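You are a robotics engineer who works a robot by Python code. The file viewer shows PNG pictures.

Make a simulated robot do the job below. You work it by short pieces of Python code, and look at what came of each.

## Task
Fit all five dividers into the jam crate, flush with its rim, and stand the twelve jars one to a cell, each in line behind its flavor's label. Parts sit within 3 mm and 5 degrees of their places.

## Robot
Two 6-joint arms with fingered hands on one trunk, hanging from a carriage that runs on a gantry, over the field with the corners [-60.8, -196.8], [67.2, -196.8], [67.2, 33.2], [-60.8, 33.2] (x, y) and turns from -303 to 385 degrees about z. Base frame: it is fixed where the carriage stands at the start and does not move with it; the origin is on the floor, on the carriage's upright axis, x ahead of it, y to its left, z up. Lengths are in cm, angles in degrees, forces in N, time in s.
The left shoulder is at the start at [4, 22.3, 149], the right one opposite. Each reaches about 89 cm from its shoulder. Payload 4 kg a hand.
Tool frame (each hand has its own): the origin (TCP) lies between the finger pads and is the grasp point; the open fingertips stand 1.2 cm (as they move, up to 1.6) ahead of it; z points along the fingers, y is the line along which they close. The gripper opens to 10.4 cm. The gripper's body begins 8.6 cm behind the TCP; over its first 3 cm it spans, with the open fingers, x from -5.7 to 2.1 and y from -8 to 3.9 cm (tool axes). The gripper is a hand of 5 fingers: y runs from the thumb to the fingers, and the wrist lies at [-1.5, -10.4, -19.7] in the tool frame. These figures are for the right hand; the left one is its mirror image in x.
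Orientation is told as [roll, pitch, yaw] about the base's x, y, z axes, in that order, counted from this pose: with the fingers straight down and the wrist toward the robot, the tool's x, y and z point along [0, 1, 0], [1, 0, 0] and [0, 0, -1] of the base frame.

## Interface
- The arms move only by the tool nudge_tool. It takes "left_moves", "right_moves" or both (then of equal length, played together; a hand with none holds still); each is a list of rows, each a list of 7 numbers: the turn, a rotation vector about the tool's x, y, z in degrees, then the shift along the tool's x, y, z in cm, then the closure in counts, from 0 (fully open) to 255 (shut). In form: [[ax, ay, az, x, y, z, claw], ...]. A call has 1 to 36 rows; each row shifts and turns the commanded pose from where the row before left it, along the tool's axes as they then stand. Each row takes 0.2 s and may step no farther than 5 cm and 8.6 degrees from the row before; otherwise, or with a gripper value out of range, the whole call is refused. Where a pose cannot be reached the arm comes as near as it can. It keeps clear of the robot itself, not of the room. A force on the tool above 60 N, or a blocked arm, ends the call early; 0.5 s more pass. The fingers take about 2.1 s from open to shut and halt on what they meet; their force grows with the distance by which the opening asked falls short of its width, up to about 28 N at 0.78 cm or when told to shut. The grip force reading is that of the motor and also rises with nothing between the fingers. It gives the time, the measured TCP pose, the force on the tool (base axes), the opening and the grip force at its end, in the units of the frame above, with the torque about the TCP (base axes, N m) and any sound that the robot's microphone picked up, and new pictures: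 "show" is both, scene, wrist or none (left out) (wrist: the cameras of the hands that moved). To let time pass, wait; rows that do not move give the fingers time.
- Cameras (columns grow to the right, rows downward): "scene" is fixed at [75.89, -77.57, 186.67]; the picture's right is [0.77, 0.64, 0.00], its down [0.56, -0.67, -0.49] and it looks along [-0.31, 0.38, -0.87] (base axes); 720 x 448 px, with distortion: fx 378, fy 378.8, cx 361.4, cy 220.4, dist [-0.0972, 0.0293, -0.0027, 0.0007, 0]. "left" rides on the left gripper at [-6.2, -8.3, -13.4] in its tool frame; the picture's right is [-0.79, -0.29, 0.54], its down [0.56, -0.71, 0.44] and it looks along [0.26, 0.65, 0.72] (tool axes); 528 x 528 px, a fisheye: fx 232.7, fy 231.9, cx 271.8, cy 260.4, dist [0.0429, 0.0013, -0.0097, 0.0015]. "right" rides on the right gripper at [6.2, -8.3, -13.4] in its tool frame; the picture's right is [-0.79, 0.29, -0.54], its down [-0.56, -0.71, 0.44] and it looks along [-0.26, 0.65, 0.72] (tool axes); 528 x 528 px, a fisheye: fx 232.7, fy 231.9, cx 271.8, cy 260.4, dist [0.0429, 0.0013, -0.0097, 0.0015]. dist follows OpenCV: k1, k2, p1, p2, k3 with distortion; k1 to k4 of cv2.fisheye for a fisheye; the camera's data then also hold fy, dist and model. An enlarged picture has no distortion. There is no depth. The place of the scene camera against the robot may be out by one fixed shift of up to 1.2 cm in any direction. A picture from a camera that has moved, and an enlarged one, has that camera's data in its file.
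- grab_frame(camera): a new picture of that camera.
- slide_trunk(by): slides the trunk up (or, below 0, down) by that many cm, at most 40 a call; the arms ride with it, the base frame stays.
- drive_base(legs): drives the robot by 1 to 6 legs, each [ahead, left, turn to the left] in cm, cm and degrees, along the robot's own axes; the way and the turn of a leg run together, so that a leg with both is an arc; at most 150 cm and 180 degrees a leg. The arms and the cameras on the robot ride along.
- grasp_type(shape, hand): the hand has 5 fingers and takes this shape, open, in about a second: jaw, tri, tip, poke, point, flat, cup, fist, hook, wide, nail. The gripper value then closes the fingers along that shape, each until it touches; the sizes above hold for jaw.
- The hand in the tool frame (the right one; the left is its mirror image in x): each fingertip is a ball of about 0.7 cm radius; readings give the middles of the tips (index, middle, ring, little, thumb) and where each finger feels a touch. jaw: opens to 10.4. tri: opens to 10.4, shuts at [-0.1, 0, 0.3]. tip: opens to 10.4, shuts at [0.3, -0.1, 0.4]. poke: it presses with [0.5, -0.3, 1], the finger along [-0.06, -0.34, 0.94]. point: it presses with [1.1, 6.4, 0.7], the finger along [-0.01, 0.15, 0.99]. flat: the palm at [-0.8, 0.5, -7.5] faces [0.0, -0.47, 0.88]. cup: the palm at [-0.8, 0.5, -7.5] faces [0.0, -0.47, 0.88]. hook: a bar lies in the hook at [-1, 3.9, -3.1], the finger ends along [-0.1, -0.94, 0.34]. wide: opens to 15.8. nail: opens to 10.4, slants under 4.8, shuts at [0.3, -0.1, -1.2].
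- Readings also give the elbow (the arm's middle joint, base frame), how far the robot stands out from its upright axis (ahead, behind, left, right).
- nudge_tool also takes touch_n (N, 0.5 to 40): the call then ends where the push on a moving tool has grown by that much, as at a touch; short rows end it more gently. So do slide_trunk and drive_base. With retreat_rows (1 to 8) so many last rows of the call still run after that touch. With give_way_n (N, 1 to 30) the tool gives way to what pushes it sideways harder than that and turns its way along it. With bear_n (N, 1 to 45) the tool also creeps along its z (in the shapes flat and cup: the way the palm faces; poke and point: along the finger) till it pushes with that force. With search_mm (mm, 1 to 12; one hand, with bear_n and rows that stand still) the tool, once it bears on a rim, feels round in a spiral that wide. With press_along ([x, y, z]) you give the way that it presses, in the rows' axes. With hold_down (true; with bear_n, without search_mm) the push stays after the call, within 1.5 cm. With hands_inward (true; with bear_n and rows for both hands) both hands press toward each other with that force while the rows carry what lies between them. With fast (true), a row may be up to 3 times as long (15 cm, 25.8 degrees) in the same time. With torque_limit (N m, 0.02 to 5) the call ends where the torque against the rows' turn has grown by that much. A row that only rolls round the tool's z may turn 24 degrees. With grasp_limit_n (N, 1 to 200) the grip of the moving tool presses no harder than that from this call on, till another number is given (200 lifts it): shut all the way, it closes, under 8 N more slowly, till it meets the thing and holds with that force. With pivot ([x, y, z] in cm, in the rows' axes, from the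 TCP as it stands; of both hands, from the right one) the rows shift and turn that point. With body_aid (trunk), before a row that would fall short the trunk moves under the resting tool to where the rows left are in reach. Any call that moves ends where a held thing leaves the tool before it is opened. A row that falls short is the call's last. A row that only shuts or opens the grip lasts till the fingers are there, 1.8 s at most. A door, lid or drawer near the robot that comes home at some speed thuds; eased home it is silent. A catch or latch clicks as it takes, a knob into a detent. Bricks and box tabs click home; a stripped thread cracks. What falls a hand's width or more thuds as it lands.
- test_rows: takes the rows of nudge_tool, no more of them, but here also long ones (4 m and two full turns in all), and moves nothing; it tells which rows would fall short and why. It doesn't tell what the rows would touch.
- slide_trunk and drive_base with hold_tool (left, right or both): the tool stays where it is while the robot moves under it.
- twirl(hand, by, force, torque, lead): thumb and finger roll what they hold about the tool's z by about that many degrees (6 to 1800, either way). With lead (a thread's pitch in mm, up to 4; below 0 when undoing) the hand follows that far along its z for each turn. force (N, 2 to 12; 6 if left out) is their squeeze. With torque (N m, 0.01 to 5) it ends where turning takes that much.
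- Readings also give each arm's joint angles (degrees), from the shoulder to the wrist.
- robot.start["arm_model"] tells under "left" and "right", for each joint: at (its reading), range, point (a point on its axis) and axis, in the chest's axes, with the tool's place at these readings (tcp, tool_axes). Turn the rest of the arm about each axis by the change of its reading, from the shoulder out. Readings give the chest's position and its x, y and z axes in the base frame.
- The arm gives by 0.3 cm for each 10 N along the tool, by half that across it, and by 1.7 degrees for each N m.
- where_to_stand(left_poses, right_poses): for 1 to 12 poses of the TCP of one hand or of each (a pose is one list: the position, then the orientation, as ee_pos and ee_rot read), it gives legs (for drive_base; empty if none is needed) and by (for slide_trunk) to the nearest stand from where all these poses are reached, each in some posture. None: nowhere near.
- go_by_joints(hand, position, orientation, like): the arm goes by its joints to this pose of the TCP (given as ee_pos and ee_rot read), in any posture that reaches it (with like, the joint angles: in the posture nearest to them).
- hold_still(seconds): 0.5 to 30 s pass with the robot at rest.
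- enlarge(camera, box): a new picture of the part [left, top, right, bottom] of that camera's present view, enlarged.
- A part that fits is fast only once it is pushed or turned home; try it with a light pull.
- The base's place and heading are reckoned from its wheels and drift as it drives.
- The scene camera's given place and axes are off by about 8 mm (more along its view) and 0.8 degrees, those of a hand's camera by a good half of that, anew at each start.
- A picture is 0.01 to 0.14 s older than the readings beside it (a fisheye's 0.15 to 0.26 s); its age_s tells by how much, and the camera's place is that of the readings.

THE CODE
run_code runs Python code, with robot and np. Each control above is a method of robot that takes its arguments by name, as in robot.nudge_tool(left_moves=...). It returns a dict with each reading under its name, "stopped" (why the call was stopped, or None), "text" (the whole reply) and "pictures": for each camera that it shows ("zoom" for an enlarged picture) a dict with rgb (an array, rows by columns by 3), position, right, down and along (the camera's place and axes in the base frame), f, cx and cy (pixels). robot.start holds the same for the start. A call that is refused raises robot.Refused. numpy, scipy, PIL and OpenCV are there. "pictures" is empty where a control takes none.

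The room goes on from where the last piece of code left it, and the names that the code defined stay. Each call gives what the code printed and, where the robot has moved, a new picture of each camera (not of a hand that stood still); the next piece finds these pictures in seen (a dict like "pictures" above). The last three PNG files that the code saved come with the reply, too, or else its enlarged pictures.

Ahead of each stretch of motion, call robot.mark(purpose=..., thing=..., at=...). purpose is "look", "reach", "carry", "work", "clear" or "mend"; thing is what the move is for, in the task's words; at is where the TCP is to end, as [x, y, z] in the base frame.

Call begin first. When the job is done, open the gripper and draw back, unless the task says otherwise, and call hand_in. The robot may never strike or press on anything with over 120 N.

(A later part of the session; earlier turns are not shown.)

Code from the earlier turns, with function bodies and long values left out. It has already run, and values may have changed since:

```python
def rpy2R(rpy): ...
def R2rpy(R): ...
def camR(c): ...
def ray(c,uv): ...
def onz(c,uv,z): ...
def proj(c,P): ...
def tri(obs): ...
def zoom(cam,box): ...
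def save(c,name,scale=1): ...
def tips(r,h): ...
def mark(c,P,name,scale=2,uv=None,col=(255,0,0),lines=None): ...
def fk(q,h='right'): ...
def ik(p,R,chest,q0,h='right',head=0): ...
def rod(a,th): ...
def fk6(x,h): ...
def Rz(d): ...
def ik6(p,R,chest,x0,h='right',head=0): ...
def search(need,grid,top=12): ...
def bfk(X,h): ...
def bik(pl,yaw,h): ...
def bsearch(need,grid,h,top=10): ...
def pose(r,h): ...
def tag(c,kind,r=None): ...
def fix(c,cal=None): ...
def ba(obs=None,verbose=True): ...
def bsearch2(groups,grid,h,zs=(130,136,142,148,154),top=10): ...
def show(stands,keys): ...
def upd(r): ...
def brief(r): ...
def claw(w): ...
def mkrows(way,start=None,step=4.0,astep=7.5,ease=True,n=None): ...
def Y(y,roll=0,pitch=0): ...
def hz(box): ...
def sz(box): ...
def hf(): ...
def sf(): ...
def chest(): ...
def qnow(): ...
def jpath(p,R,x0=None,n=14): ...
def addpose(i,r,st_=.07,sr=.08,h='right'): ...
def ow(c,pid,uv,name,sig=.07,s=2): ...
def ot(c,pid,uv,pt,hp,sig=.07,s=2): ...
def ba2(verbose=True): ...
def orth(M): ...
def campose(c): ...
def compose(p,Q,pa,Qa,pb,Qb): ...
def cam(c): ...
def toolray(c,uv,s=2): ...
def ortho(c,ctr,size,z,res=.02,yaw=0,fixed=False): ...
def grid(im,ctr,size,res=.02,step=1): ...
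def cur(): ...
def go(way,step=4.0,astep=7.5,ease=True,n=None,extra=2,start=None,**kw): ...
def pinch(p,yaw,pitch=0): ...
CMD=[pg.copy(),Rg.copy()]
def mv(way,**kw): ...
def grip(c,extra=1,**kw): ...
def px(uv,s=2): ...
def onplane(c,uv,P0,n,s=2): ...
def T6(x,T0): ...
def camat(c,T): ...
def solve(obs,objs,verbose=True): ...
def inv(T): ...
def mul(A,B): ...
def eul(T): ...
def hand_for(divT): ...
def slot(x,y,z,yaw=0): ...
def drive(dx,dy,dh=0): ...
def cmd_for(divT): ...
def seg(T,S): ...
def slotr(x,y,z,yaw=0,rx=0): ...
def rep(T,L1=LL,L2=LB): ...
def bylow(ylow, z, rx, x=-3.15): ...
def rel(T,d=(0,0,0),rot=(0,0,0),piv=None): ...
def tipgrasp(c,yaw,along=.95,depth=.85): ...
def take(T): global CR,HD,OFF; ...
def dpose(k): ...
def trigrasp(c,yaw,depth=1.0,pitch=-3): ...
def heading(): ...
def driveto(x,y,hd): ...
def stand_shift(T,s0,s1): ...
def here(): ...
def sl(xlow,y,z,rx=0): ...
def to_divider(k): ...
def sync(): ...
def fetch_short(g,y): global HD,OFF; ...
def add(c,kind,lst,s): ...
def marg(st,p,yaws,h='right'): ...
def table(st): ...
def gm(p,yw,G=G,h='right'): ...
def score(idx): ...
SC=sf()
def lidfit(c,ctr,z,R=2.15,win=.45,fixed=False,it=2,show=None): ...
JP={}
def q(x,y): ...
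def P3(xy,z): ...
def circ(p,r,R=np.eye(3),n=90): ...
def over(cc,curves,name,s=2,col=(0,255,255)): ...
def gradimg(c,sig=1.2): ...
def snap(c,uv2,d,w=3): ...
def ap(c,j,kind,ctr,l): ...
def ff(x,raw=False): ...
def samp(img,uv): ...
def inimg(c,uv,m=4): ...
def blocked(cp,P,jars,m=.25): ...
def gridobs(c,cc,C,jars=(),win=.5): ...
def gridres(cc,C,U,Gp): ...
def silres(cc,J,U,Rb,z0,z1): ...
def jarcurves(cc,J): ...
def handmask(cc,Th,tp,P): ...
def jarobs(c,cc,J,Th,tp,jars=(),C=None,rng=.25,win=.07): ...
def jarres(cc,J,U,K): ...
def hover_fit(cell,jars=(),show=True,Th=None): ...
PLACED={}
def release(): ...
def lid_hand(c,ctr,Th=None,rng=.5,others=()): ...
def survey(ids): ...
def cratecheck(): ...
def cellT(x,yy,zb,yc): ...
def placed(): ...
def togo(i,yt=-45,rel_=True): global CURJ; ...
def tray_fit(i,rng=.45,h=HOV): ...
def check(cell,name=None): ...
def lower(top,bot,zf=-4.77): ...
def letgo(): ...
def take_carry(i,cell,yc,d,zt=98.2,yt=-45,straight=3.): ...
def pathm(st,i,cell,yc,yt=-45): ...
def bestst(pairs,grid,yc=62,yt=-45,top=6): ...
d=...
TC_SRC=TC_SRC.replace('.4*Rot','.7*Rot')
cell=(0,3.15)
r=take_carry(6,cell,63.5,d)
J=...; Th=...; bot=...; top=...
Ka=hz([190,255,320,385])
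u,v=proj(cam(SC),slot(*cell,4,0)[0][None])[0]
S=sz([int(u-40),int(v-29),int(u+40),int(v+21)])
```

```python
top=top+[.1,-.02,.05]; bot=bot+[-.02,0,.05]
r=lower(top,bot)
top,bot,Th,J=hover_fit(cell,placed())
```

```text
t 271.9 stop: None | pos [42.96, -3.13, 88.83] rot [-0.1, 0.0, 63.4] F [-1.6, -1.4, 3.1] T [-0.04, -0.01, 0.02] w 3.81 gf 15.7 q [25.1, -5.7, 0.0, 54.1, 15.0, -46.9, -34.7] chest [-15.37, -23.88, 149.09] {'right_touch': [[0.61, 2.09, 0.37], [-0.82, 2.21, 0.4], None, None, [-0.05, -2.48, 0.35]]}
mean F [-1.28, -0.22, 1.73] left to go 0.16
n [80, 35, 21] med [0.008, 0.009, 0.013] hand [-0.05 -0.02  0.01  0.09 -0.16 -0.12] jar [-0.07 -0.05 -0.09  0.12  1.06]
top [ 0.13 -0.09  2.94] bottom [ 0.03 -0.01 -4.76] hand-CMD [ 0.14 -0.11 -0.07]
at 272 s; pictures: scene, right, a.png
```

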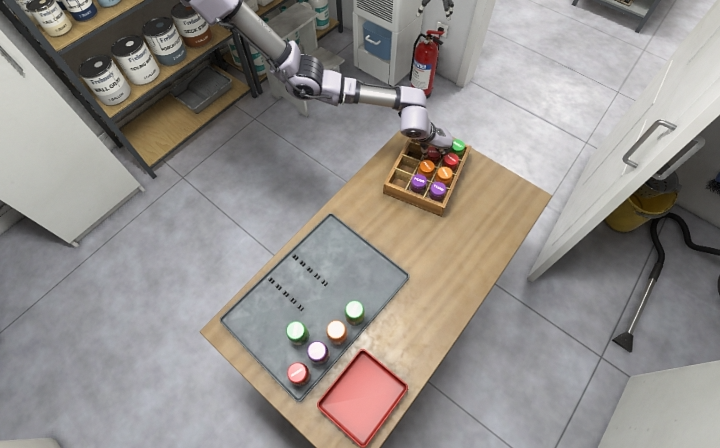

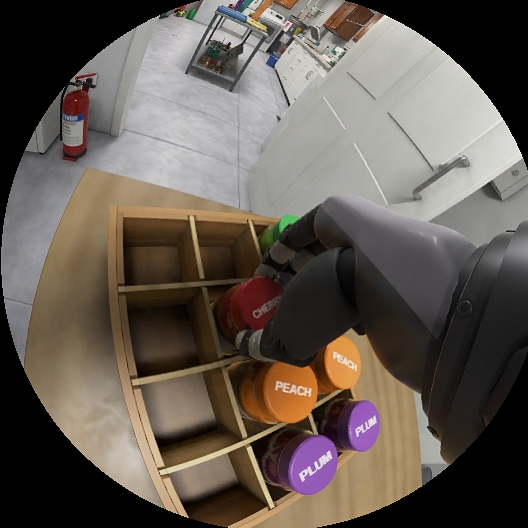

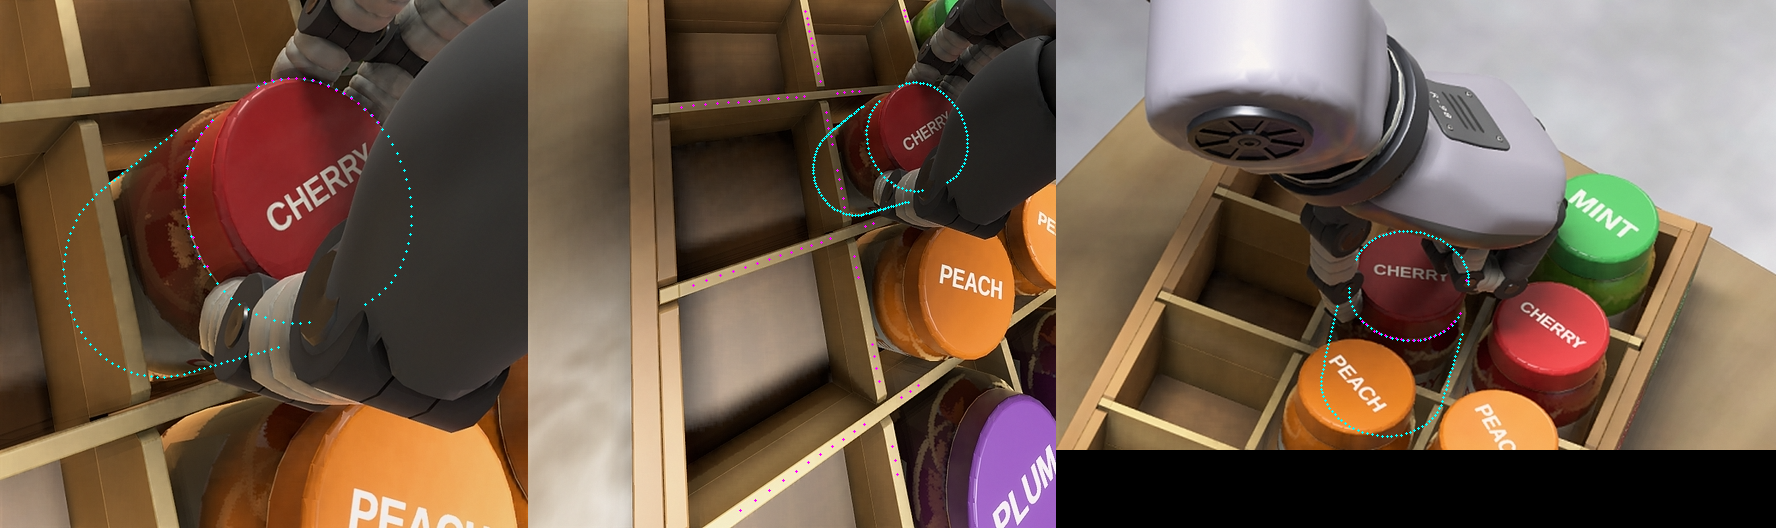

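```python
PLACED[6]=cell; CMD[0]=Th[0]-[0,0,.1]; TOFF=np.array([.03,-.08,.1])
r=togo(8)
if r: d=tray_fit(8); S=check(cell); check((0,-3.15)); check((6.3,9.45)); check((6.3,3.15)); save(S,'h.png',1)
```

```text
t 278.1 stop: None | pos [47.66, -73.58, 90.88] rot [-0.1, 0.1, -45.0] F [-0.3, -0.2, -0.8] T [-0.04, 0.01, 0.01] w 6.39 gf 0.0 q [-18.6, 48.6, 0.0, 59.0, 13.9, -38.9, 86.0] chest [-15.36, -23.88, 149.09] {}
n 93 med 0.019 jar off the grip axis (world) [ 0.24  0.01 -0.21]
cell (0, 3.15) jar offset [-0.08 -0.09] n 69 med 0.02
cell (0, -3.15) jar offset [ 0.15 -0.04] n 69 med 0.017
cell (6.3, 9.45) jar offset [-0.06 -0.01] n 65 med 0.018
cell (6.3, 3.15) jar offset [-0.04 -0.11] n 68 med 0.012
at 278 s; pictures: scene, right, c.png, h.png
```

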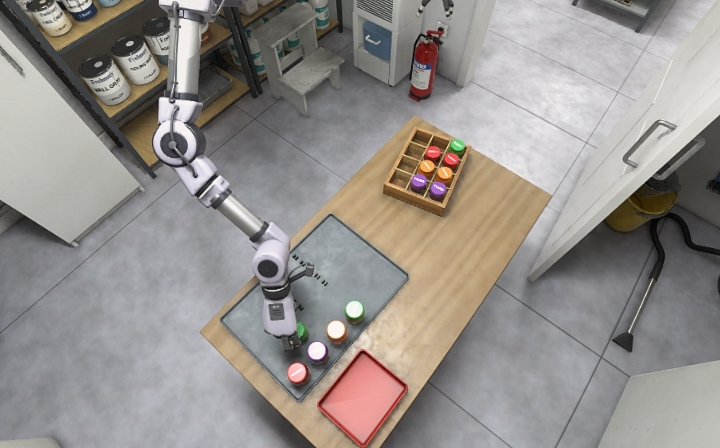

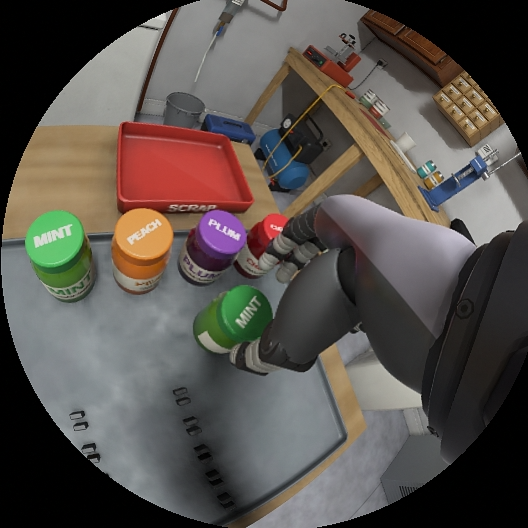

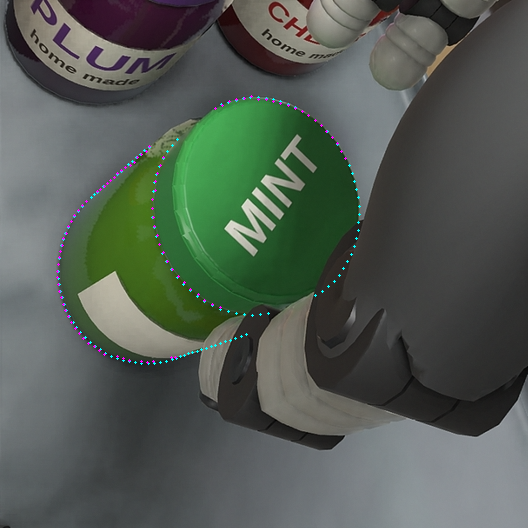

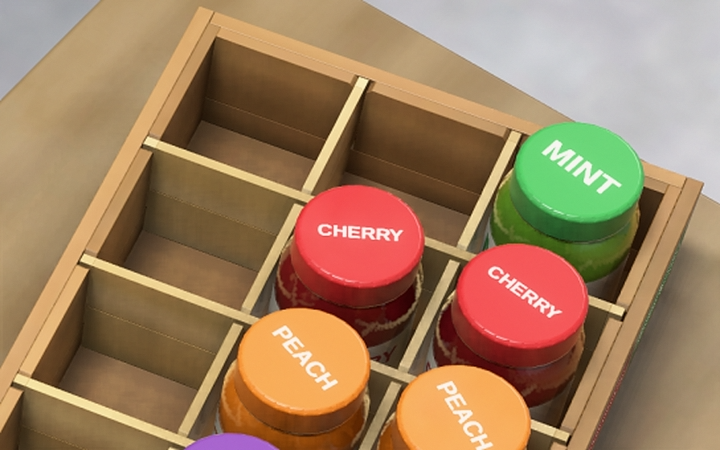

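```python
cell=(0,9.45); COFF=np.array([-.08,.05,.08])
r=take_carry(8,cell,63.5,d)
if r: top,bot,Th,J=hover_fit(cell,placed()); print(robot.test_rows(right_moves=[[0,0,0,0,0,3,255]]*2)['text'])
```

```text
t 280.5 stop: None | pos [47.85, -73.7, 88.04] rot [-0.3, 0.1, -45.0] F [0.3, 1.3, -0.3] T [-0.03, 0.0, 0.01] w 4.03 gf 15.5 q [-10.8, 44.0, 0.0, 48.4, 10.7, -34.4, 81.2] chest [-15.37, -23.87, 149.09] {'right_touch': [[0.64, 2.13, 0.38], [-0.85, 2.28, 0.39], None, None, [-0.03, -2.4, 0.36]]}
t 286.9 stop: None | pos [41.53, 3.09, 94.27] rot [0.0, 0.2, 63.2] F [0.4, 0.3, -2.2] T [0.03, 0.03, 0.0] w 3.96 gf 16.1 q [28.2, -12.3, 0.0, 57.4, 5.3, -52.5, -27.6] chest [-15.37, -23.89, 149.09] {'right_touch': [[0.61, 2.1, 0.4], [-0.76, 2.28, 0.39], None, None, [0.0, -2.4, 0.32]]}
mean F [0.05, 0.18, -2.52]
n [62, 76, 69] med [0.012, 0.009, 0.022] hand [ 0.04 -0.01 -0.02  0.32  0.02 -0.03] jar [ 0.01 -0.12 -0.25 -0.15  0.64]
top [ 0.23 -0.03  8.63] bottom [0.17 0.07 0.93] hand-CMD [ 0.37  0.03 -0.29]
every row is in reach
right fingertips at the last pose, as now bent (base frame): [[42.0, 5.7, 88.0], [43.7, 5.0, 88.0], [43.8, 1.4, 94.9], [45.1, 0.5, 95.5], [40.3, 0.4, 88.1]]
at 287 s; pictures: scene, right, a.png
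```

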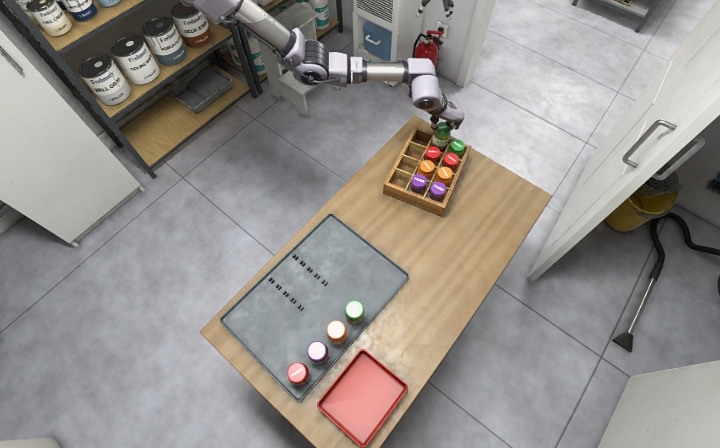

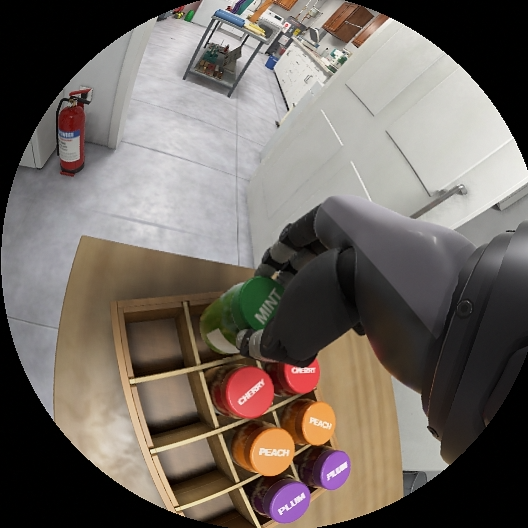

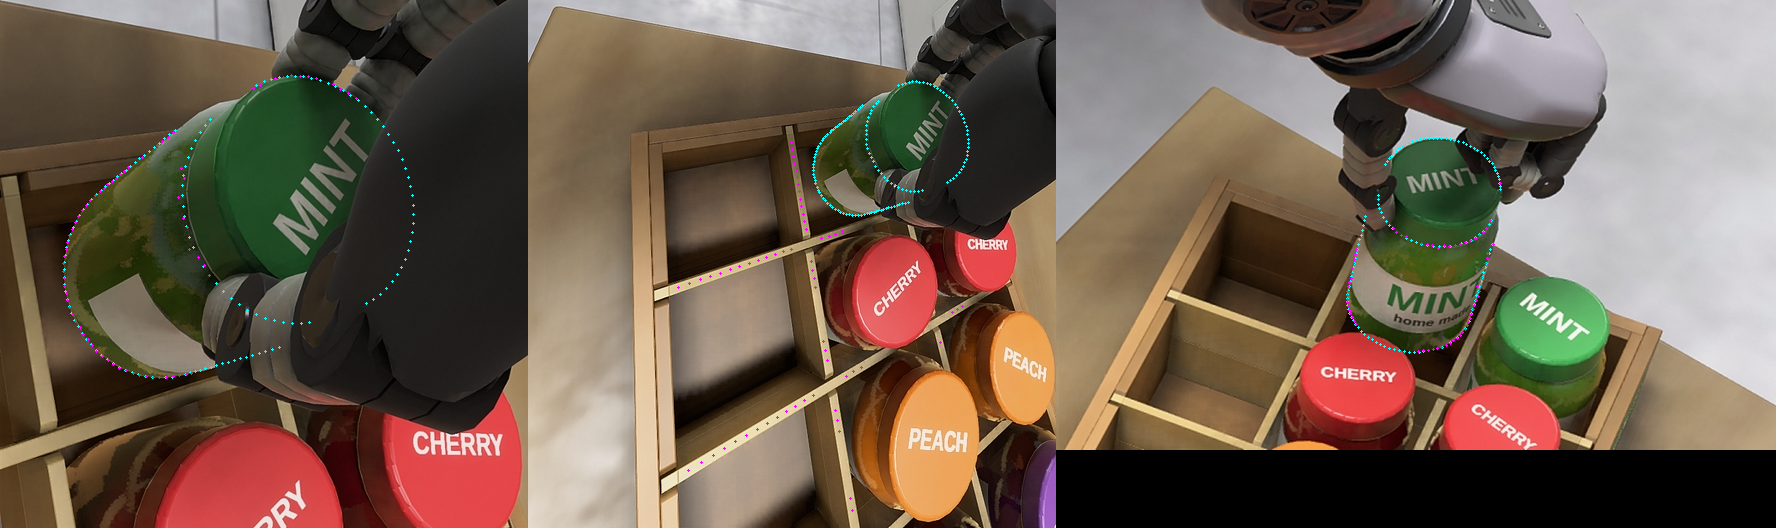

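```python
r=lower(top+[.04,0,0],bot+[0,0,.04])
top,bot,Th,J=hover_fit(cell,placed())
res=bestst([(11,(-6.3,3.15)),(5,(-6.3,9.45)),(7,(-6.3,-3.15)),(9,(-6.3,-9.45))],[np.arange(-29,-9,2),np.arange(-50,-24,2),np.arange(40,66,2.5),[143,146,149]],yc=63)
```

```text
t 290.3 stop: None | pos [41.45, 2.97, 88.7] rot [0.0, 0.2, 63.2] F [-1.1, -0.1, -0.1] T [-0.01, 0.02, -0.01] w 3.96 gf 16.1 q [32.4, -11.0, 0.0, 40.2, 8.7, -39.5, -30.2] chest [-15.37, -23.88, 149.09] {'right_touch': [[0.6, 2.02, 0.37], [-0.74, 2.29, 0.36], None, None, [-0.01, -2.4, 0.3]]}
mean F [-0.92, -0.15, -0.02] left to go 0.22
n [51, 32, 19] med [0.013, 0.019, 0.031] hand [ 0.08  0.11 -0.02  0.27 -0.04  0.08] jar [-0.05  0.04 -0.12  0.89 -0.31]
top [0.21 0.02 2.88] bottom [ 0.15 -0.08 -4.82] hand-CMD [ 0.4   0.03 -0.11]
 2002;  546;  251;  246;  246;  246;  115;  100;  100;  98;  98;  98;  98;  91;  91;  91;  41;  41;  41;  41;  41;  41;  41;  41;  41;  41;  41;  41;  41;  41;  41;  41;  41;  41;  41;  41;  41;  41;  41;  41;  41;  41;  41;  41;  41;  41;  41;  41; 
[-15.  -38.   47.5 149. ] [22. 14. 14. 12. 40. 39. 10.  7. 39. 39. 19. 18. 33. 24. 25. 26. 11. 31. 36. 41. 38. 40. 24. 24. 39. 48. 39. 37. 25. 25. 14. 15. 42. 48. 42. 47. 41. 38. 28. 27. 25. 38. 37. 40. 38. 40. 38. 36.]
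[-15. -34.  45. 149.] [ 7. 23. 14. 12. 37. 43. 10.  7. 34. 40. 20. 19. 26. 28. 27. 27. 11. 31. 33. 38. 37. 42. 26. 25. 42. 51. 42. 39. 27. 26. 14. 15. 40. 46. 42. 44. 40. 40. 30. 29. 24. 37. 34. 36. 38. 38. 38. 38.]
[-21.  -36.   42.5 143. ] [ 6. 38. 15. 13. 32. 37. 11.  8. 31. 44. 21. 20. 24. 50. 27. 28. 27. 41. 41. 47. 40. 44. 27. 26. 36. 45. 39. 40. 27. 27. 16. 17. 44. 51. 44. 52. 44. 41. 31. 30. 43. 46. 44. 46. 40. 48. 42. 39.]
[-15. -36.  45. 149.] [15. 23. 13. 11. 37. 41.  9.  6. 36. 43. 18. 17. 29. 31. 25. 25. 18. 35. 38. 40. 38. 40. 23. 23. 41. 50. 39. 37. 24. 24. 13. 14. 44. 48. 43. 46. 40. 38. 27. 26. 29. 40. 39. 39. 38. 40. 38. 35.]
[-19. -38.  45. 146.] [14. 32. 15. 13. 33. 38.  6.  8. 33. 46. 20. 19. 27. 41. 26. 27. 24. 39. 41. 45. 41. 41. 25. 25. 38. 47. 40. 38. 26. 26. 15. 16. 46. 52. 45. 50. 42. 39. 29. 28. 38. 44. 44. 44. 41. 45. 39. 37.]
[-19. -36.  45. 146.] [ 5. 31. 16. 14. 33. 40. 11.  9. 31. 49. 21. 21. 25. 38. 28. 29. 13. 36. 41. 42. 39. 44. 28. 27. 39. 48. 42. 41. 29. 28. 17. 18. 49. 50. 44. 49. 43. 42. 32. 31. 32. 41. 43. 41. 40. 43. 42. 40.]
at 290 s; pictures: scene, right, a.png
```

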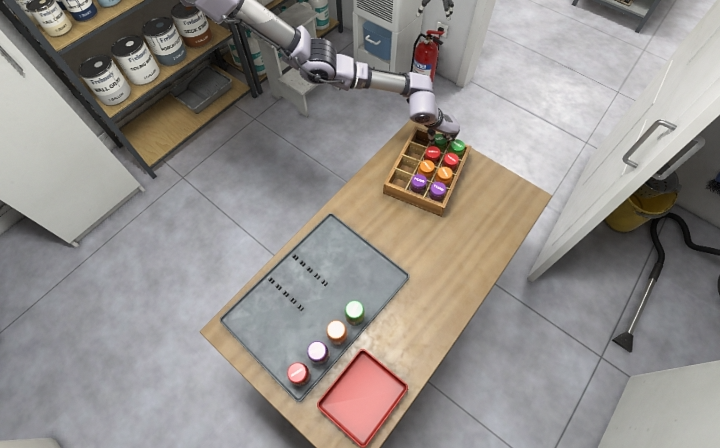

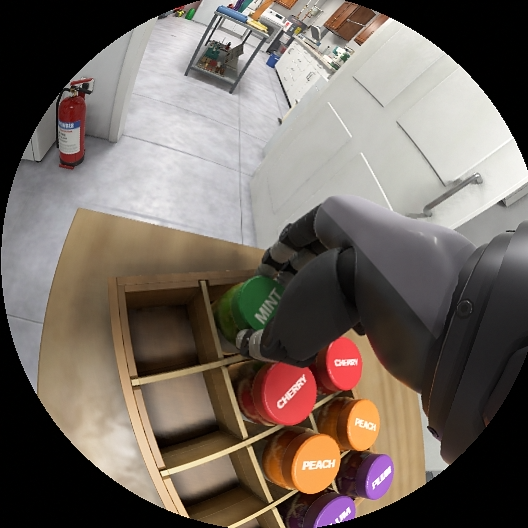

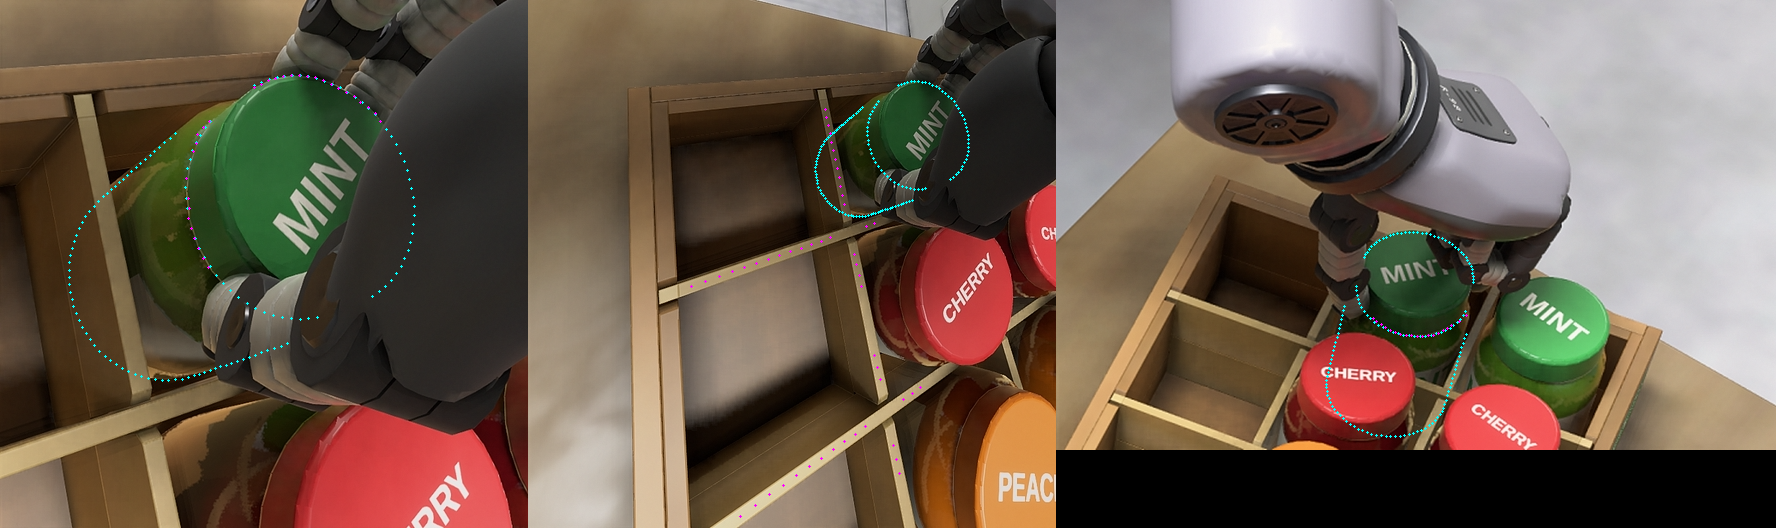

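```python
PLACED[8]=cell; CMD[0]=Th[0].copy()
letgo()
r=mv([(P3(CMD[0],93.2),CMD[1],claw(5.6))],step=2.5,ease=False,extra=0)
robot.mark(purpose='reach',thing='plum jar',at=[float(v) for v in P3(JP[9],88.2)])
r=driveto(-15.3,-37.5,47.5); print(cur()[0],R2rpy(cur()[1]))
CMD[0]=cur()[0]; CMD[1]=Y(R2rpy(cur()[1])[2]); TOFF=np.array([.15,-.05,.05])
r=togo(9,rel_=False)
if r: d=tray_fit(9); S=check(cell); check((0,3.15)); check((6.3,9.45)); save(S,'h.png',1)
```

```text
t 292.7 stop: None | pos [41.44, 2.91, 93.16] rot [0.0, 0.2, 63.2] F [-0.5, -0.1, 0.5] T [-0.02, 0.06, 0.02] w 5.47 gf 0.0 q [28.1, -12.1, 0.0, 55.5, 5.7, -50.5, -28.0] chest [-15.37, -23.88, 149.09] {}
t 294.3 stop: None | pos [34.15, 1.17, 93.21] rot [0.0, 0.1, 76.0] F [-0.1, -0.4, -0.5] T [0.03, -0.03, -0.04] w 5.47 gf 0.0 q [28.3, -12.1, 0.0, 55.3, 5.8, -50.4, -28.0] chest [-15.26, -37.21, 149.02] {}
cmd [34.25  1.56 93.13] [-0.    0.01 76.2 ]
[34.15  1.27 93.19] [ 0.05  0.12 75.97]
t 298.9 stop: None | pos [55.42, -74.01, 90.67] rot [0.0, 0.1, -45.2] F [0.7, -0.3, 0.4] T [0.05, -0.02, 0.03] w 6.2 gf 0.1 q [-19.5, 48.4, 0.0, 60.0, 13.8, -46.8, 97.2] chest [-15.12, -37.3, 148.97] {}
n 73 med 0.019 jar off the grip axis (world) [0.24 0.09 0.13]
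cell (0, 9.45) jar offset [ 0.06 -0.05] n 72 med 0.019
cell (0, 3.15) jar offset [-0.07 -0.09] n 70 med 0.016
cell (6.3, 9.45) jar offset [-0.06 -0.01] n 65 med 0.016
at 299 s; pictures: scene, right, left, c.png, h.png
```

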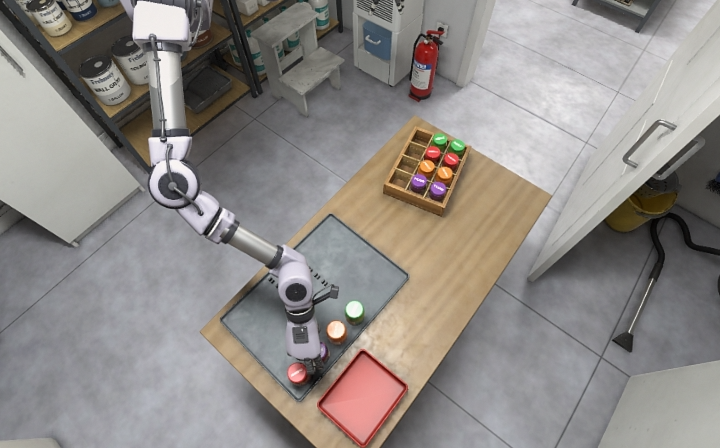

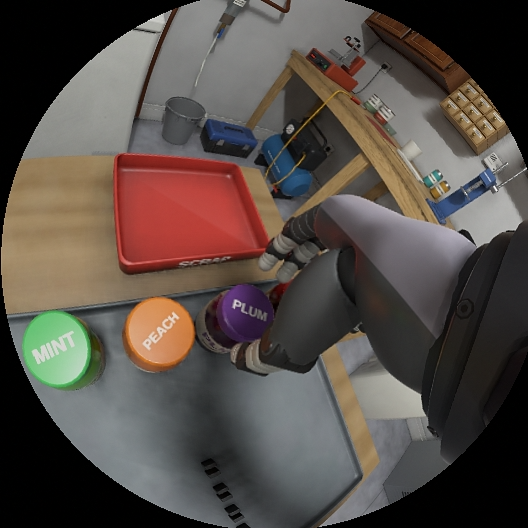

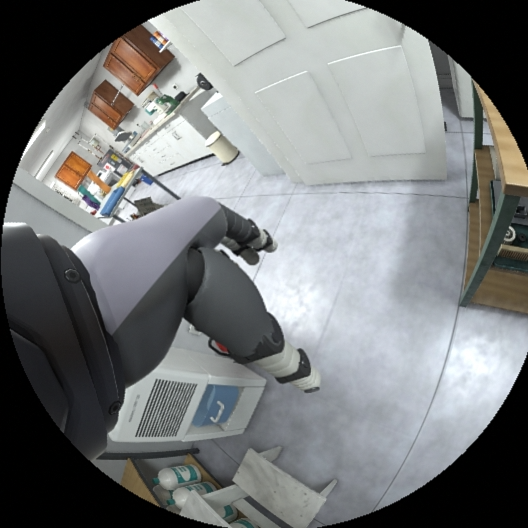

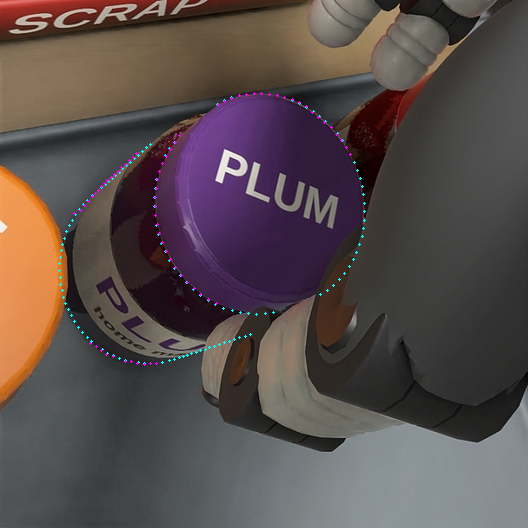

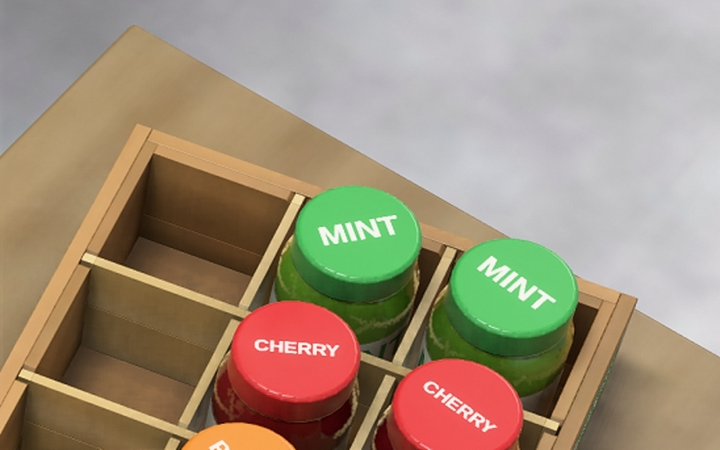

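```python
cell=(-6.3,-9.45); COFF=np.array([-.15,.05,.12])
r=take_carry(9,cell,63.5,d,straight=8.8)
if r: top,bot,Th,J=hover_fit(cell,placed())
```

```text
t 301.3 stop: None | pos [55.7, -73.8, 88.45] rot [0.0, -0.2, -44.8] F [0.3, 0.2, 0.7] T [0.0, 0.02, 0.01] w 4.11 gf 15.9 q [-13.4, 44.7, 0.0, 51.8, 10.3, -43.1, 93.8] chest [-15.12, -37.3, 148.97] {'right_touch': [[0.56, 2.27, 0.38], [-0.81, 2.26, 0.4], None, None, [0.0, -2.38, 0.33]]}
t 306.6 stop: None | pos [39.45, -16.71, 94.72] rot [-0.1, 0.4, 63.7] F [0.1, 0.0, -3.1] T [0.0, 0.05, -0.02] w 3.81 gf 16.1 q [7.4, 3.8, 0.0, 88.9, 14.5, -61.0, -18.4] chest [-15.12, -37.3, 148.97] {'right_touch': [[0.56, 2.12, 0.38], [-0.88, 2.32, 0.48], None, None, [0.04, -2.39, 0.25]]}
mean F [-0.15, 0.11, -2.43]
n [25, 88, 86] med [0.014, 0.009, 0.016] hand [ 0.08 -0.05  0.    0.43  0.03  0.18] jar [-0.08 -0.06  0.24  0.2   0.73]
top [ 0.11 -0.    8.59] bottom [0.02 0.05 0.89] hand-CMD [0.22 0.01 0.13]
at 307 s; pictures: scene, right, a.png
```

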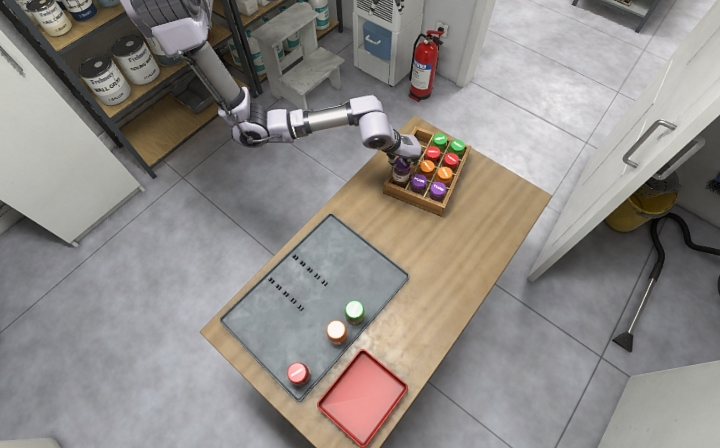

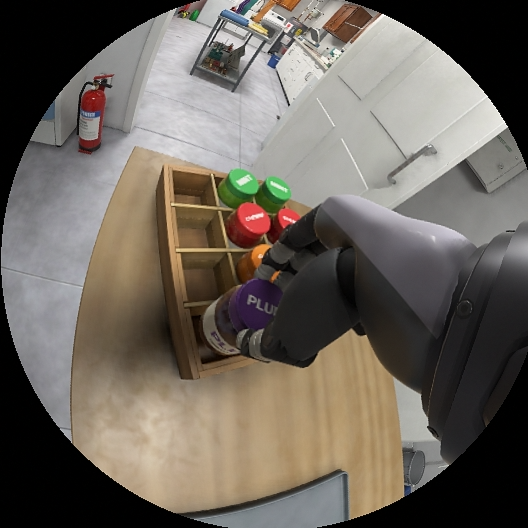

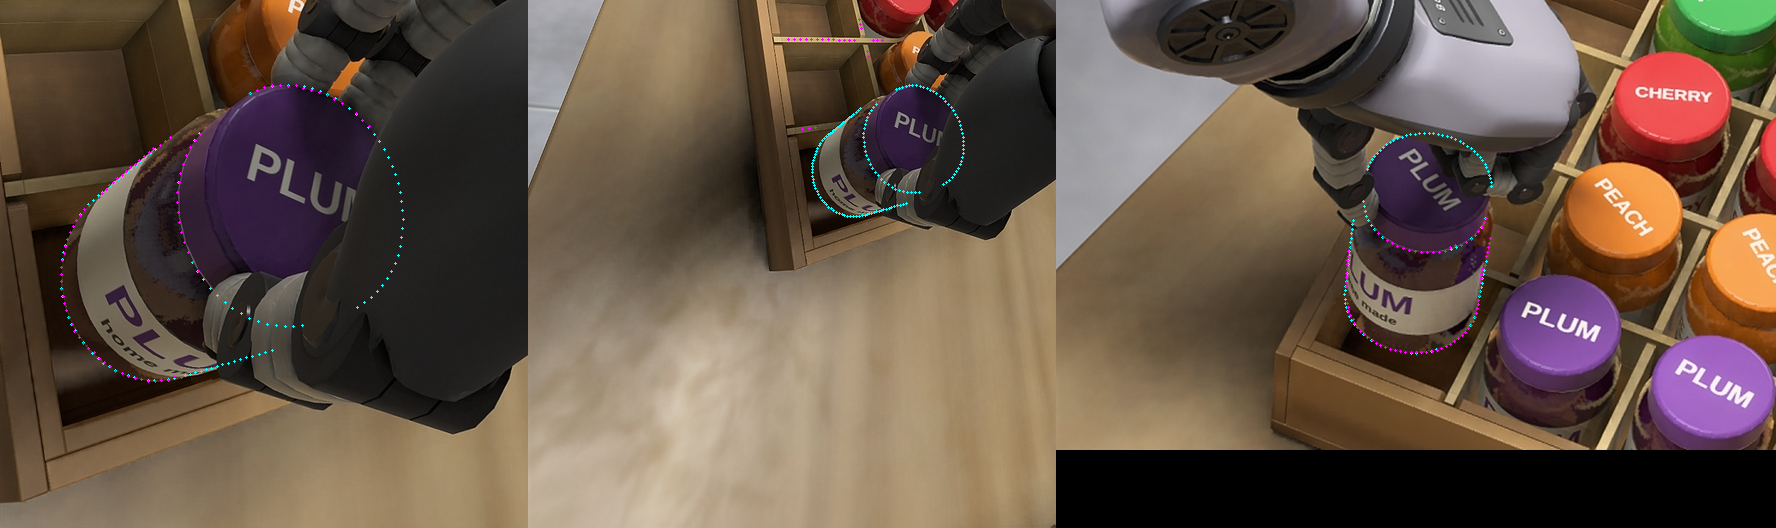

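```python
def cellover(Th,J,cell,name='c.png'):
    Ka=hz([170,255,310,395]); cc=camat(Ka,Th); x0,y0=cell; t=np.arange(-2.95,2.96,.15)
    cs=[np.array([slot(x0+a,y0+b,0,0)[0] for a in t]) for b in (-2.95,2.95)]+[np.array([slot(x0+a,y0+b,0,0)[0] for b in t]) for a in (-2.95,2.95)]
    over(cc,cs+[p for k,p,n in jarcurves(cc,J)],name,2)
cellover(Th,J,cell)
```

```text
at 307 s; pictures: c.png
```

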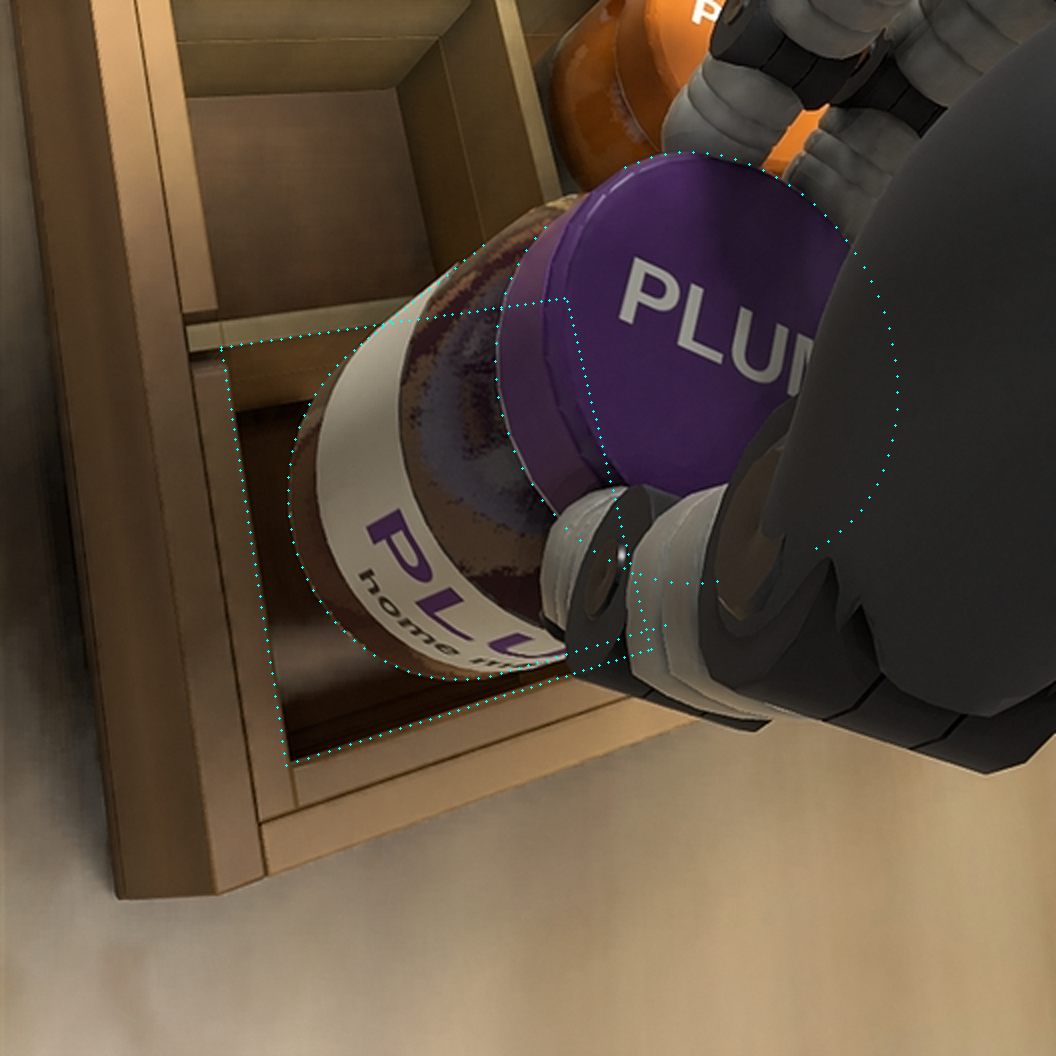

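```python
r=lower(top-[.02,.03,0],bot-[.02,.03,0])
top,bot,Th,J=hover_fit(cell,placed())
```

```text
t 310.0 stop: None | pos [39.4, -16.77, 89.08] rot [-0.2, 0.3, 63.7] F [-0.2, 0.0, 2.0] T [-0.05, 0.02, -0.02] w 3.75 gf 15.6 q [8.3, 3.3, 0.0, 77.6, 15.8, -50.9, -21.7] chest [-15.11, -37.3, 148.97] {'right_touch': [[0.59, 2.12, 0.38], [-0.89, 2.26, 0.38], None, None, [-0.13, -2.4, 0.28]]}
mean F [-0.91, -0.53, 2.81] left to go 0.07
n [6, 35, 23] med [0.01, 0.011, 0.013] hand [ 0.07  0.02 -0.06  0.07  0.03 -0.08] jar [-0.09 -0.09  0.18  0.6   0.44]
top [-0.02 -0.06  2.96] bottom [-0.12 -0.12 -4.74] hand-CMD [ 0.13 -0.03  0.15]
at 310 s; pictures: scene, right, a.png
```

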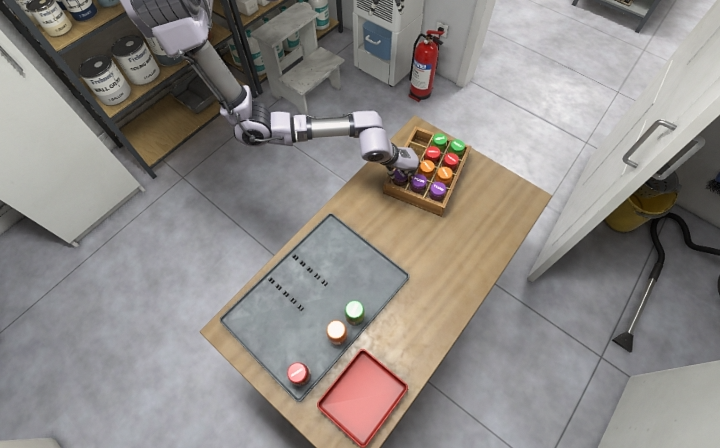

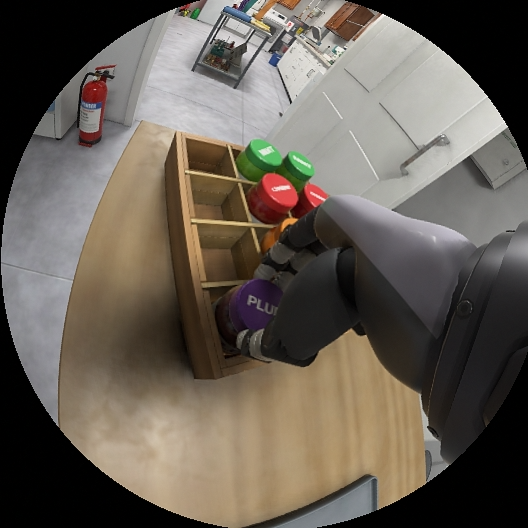

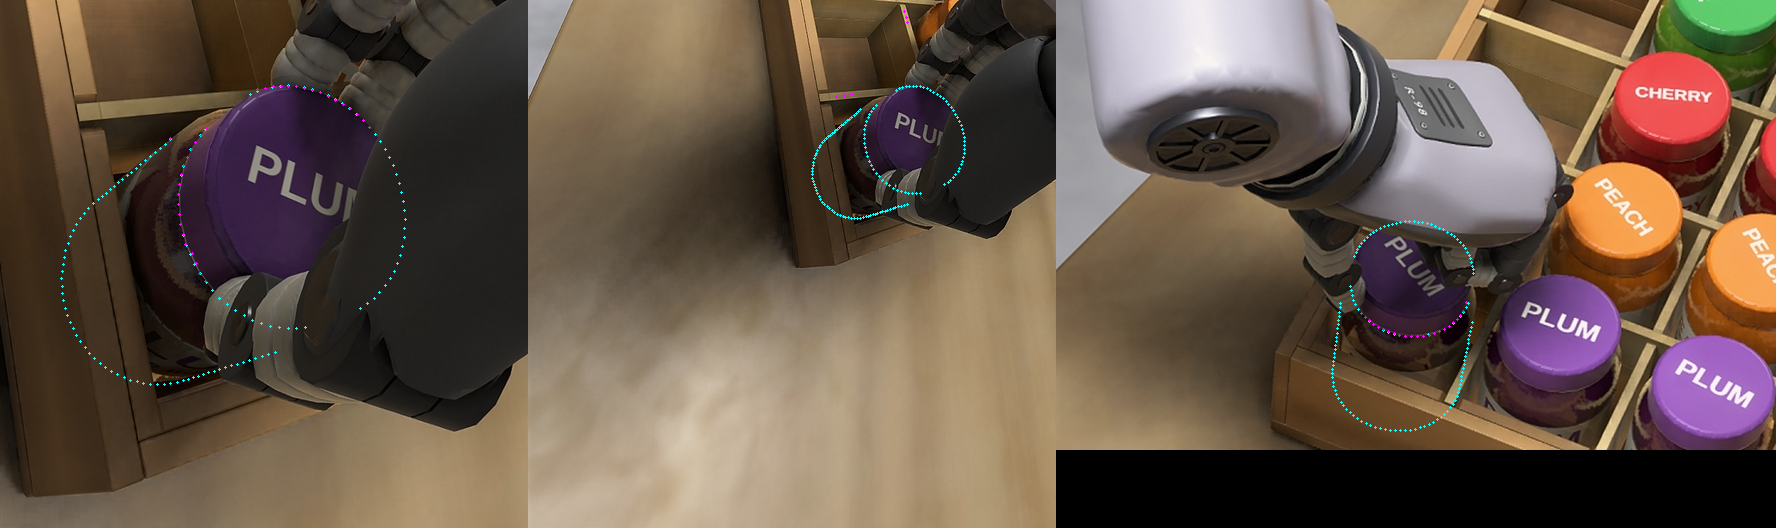

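```python
PLACED[9]=cell; CMD[0]=Th[0]-[0,0,.12]; TOFF=np.array([.2,-.03,.08])
r=togo(7)
if r: d=tray_fit(7); S=check(cell); check((0,-9.45)); check((0,-3.15)); save(S,'h.png',1)
```

```text
t 315.6 stop: None | pos [56.11, -66.52, 90.65] rot [-0.1, 0.0, -44.8] F [-1.2, -0.3, 0.6] T [-0.01, 0.01, -0.02] w 6.47 gf 0.0 q [-12.4, 43.2, 0.0, 64.0, 6.8, -56.0, 96.3] chest [-15.11, -37.3, 148.97] {}
n 71 med 0.009 jar off the grip axis (world) [-0.11 -0.23  0.02]
cell (-6.3, -9.45) jar offset [-0.06 -0.03] n 70 med 0.015
cell (0, -9.45) jar offset [-0.06 -0.  ] n 69 med 0.015
cell (0, -3.15) jar offset [ 0.15 -0.04] n 68 med 0.017
at 316 s; pictures: scene, right, c.png, h.png
```

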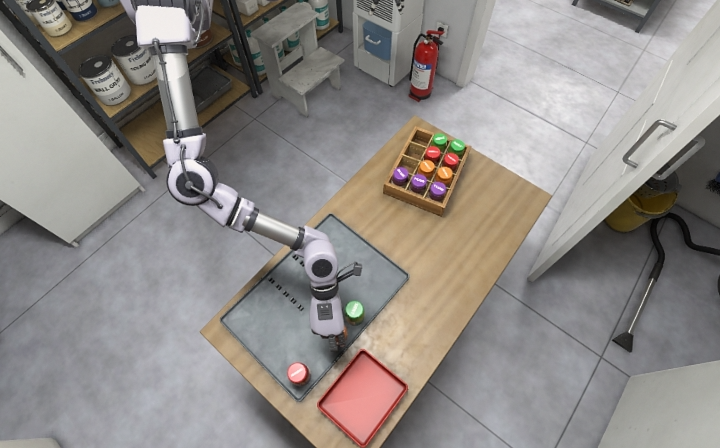

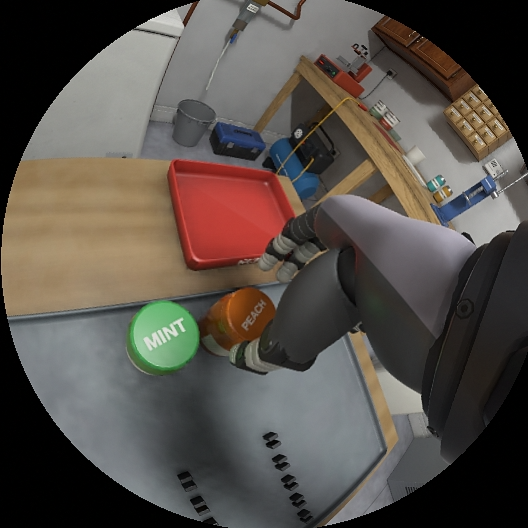

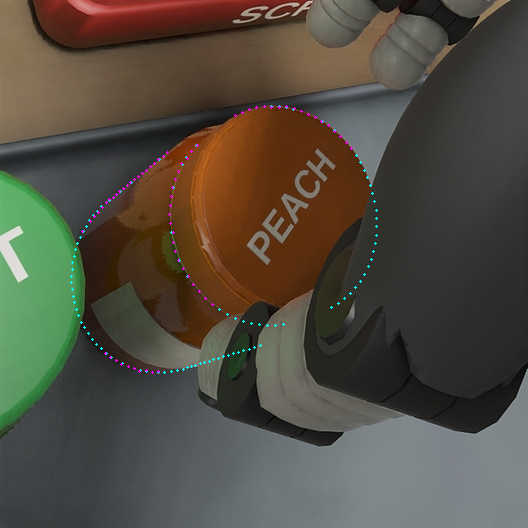

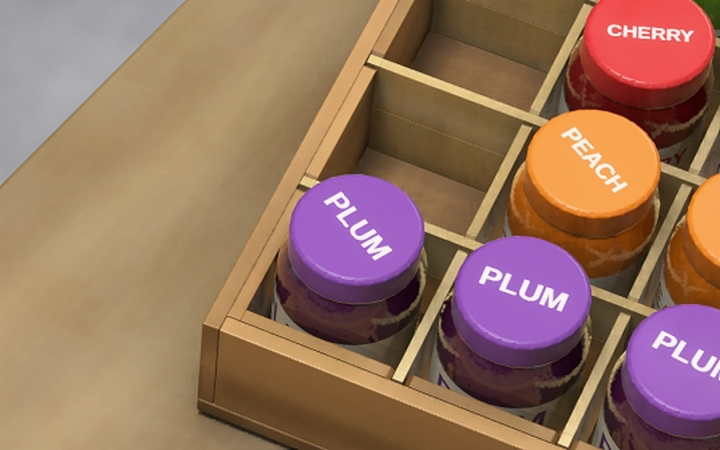

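```python
cell=(-6.3,-3.15); COFF=np.array([-.18,.05,.05])
r=take_carry(7,cell,63.5,d,straight=8.8)
if r: top,bot,Th,J=hover_fit(cell,placed()); cellover(Th,J,cell)
```

```text
t 318.0 stop: None | pos [55.97, -66.8, 88.43] rot [-0.1, -0.1, -44.8] F [-0.3, 0.2, -0.1] T [-0.01, -0.01, -0.02] w 3.98 gf 16.0 q [-8.8, 40.4, 0.0, 57.3, 3.8, -52.0, 95.1] chest [-15.12, -37.29, 148.97] {'right_touch': [[0.65, 2.16, 0.42], [-0.82, 2.16, 0.37], None, None, [-0.01, -2.38, 0.34]]}
t 323.3 stop: None | pos [38.21, -10.79, 94.62] rot [-0.3, 0.0, 63.5] F [0.3, 0.4, -1.7] T [-0.04, 0.0, -0.02] w 3.79 gf 15.5 q [13.2, -3.5, 0.0, 81.1, 7.0, -58.7, -18.0] chest [-15.12, -37.3, 148.97] {'right_touch': [[0.56, 2.17, 0.44], [-0.81, 2.23, 0.36], None, None, [-0.03, -2.38, 0.2]]}
mean F [-0.01, 0.29, -2.43]
n [32, 90, 78] med [0.01, 0.006, 0.026] hand [-0.03  0.06  0.02 -0.05 -0.12  0.11] jar [-0.01 -0.13  0.17  0.05  0.32]
top [ 0.01 -0.09  8.58] bottom [ 0.02 -0.1   0.88] hand-CMD [ 0.26 -0.06  0.12]
at 323 s; pictures: scene, right, a.png, c.png
```

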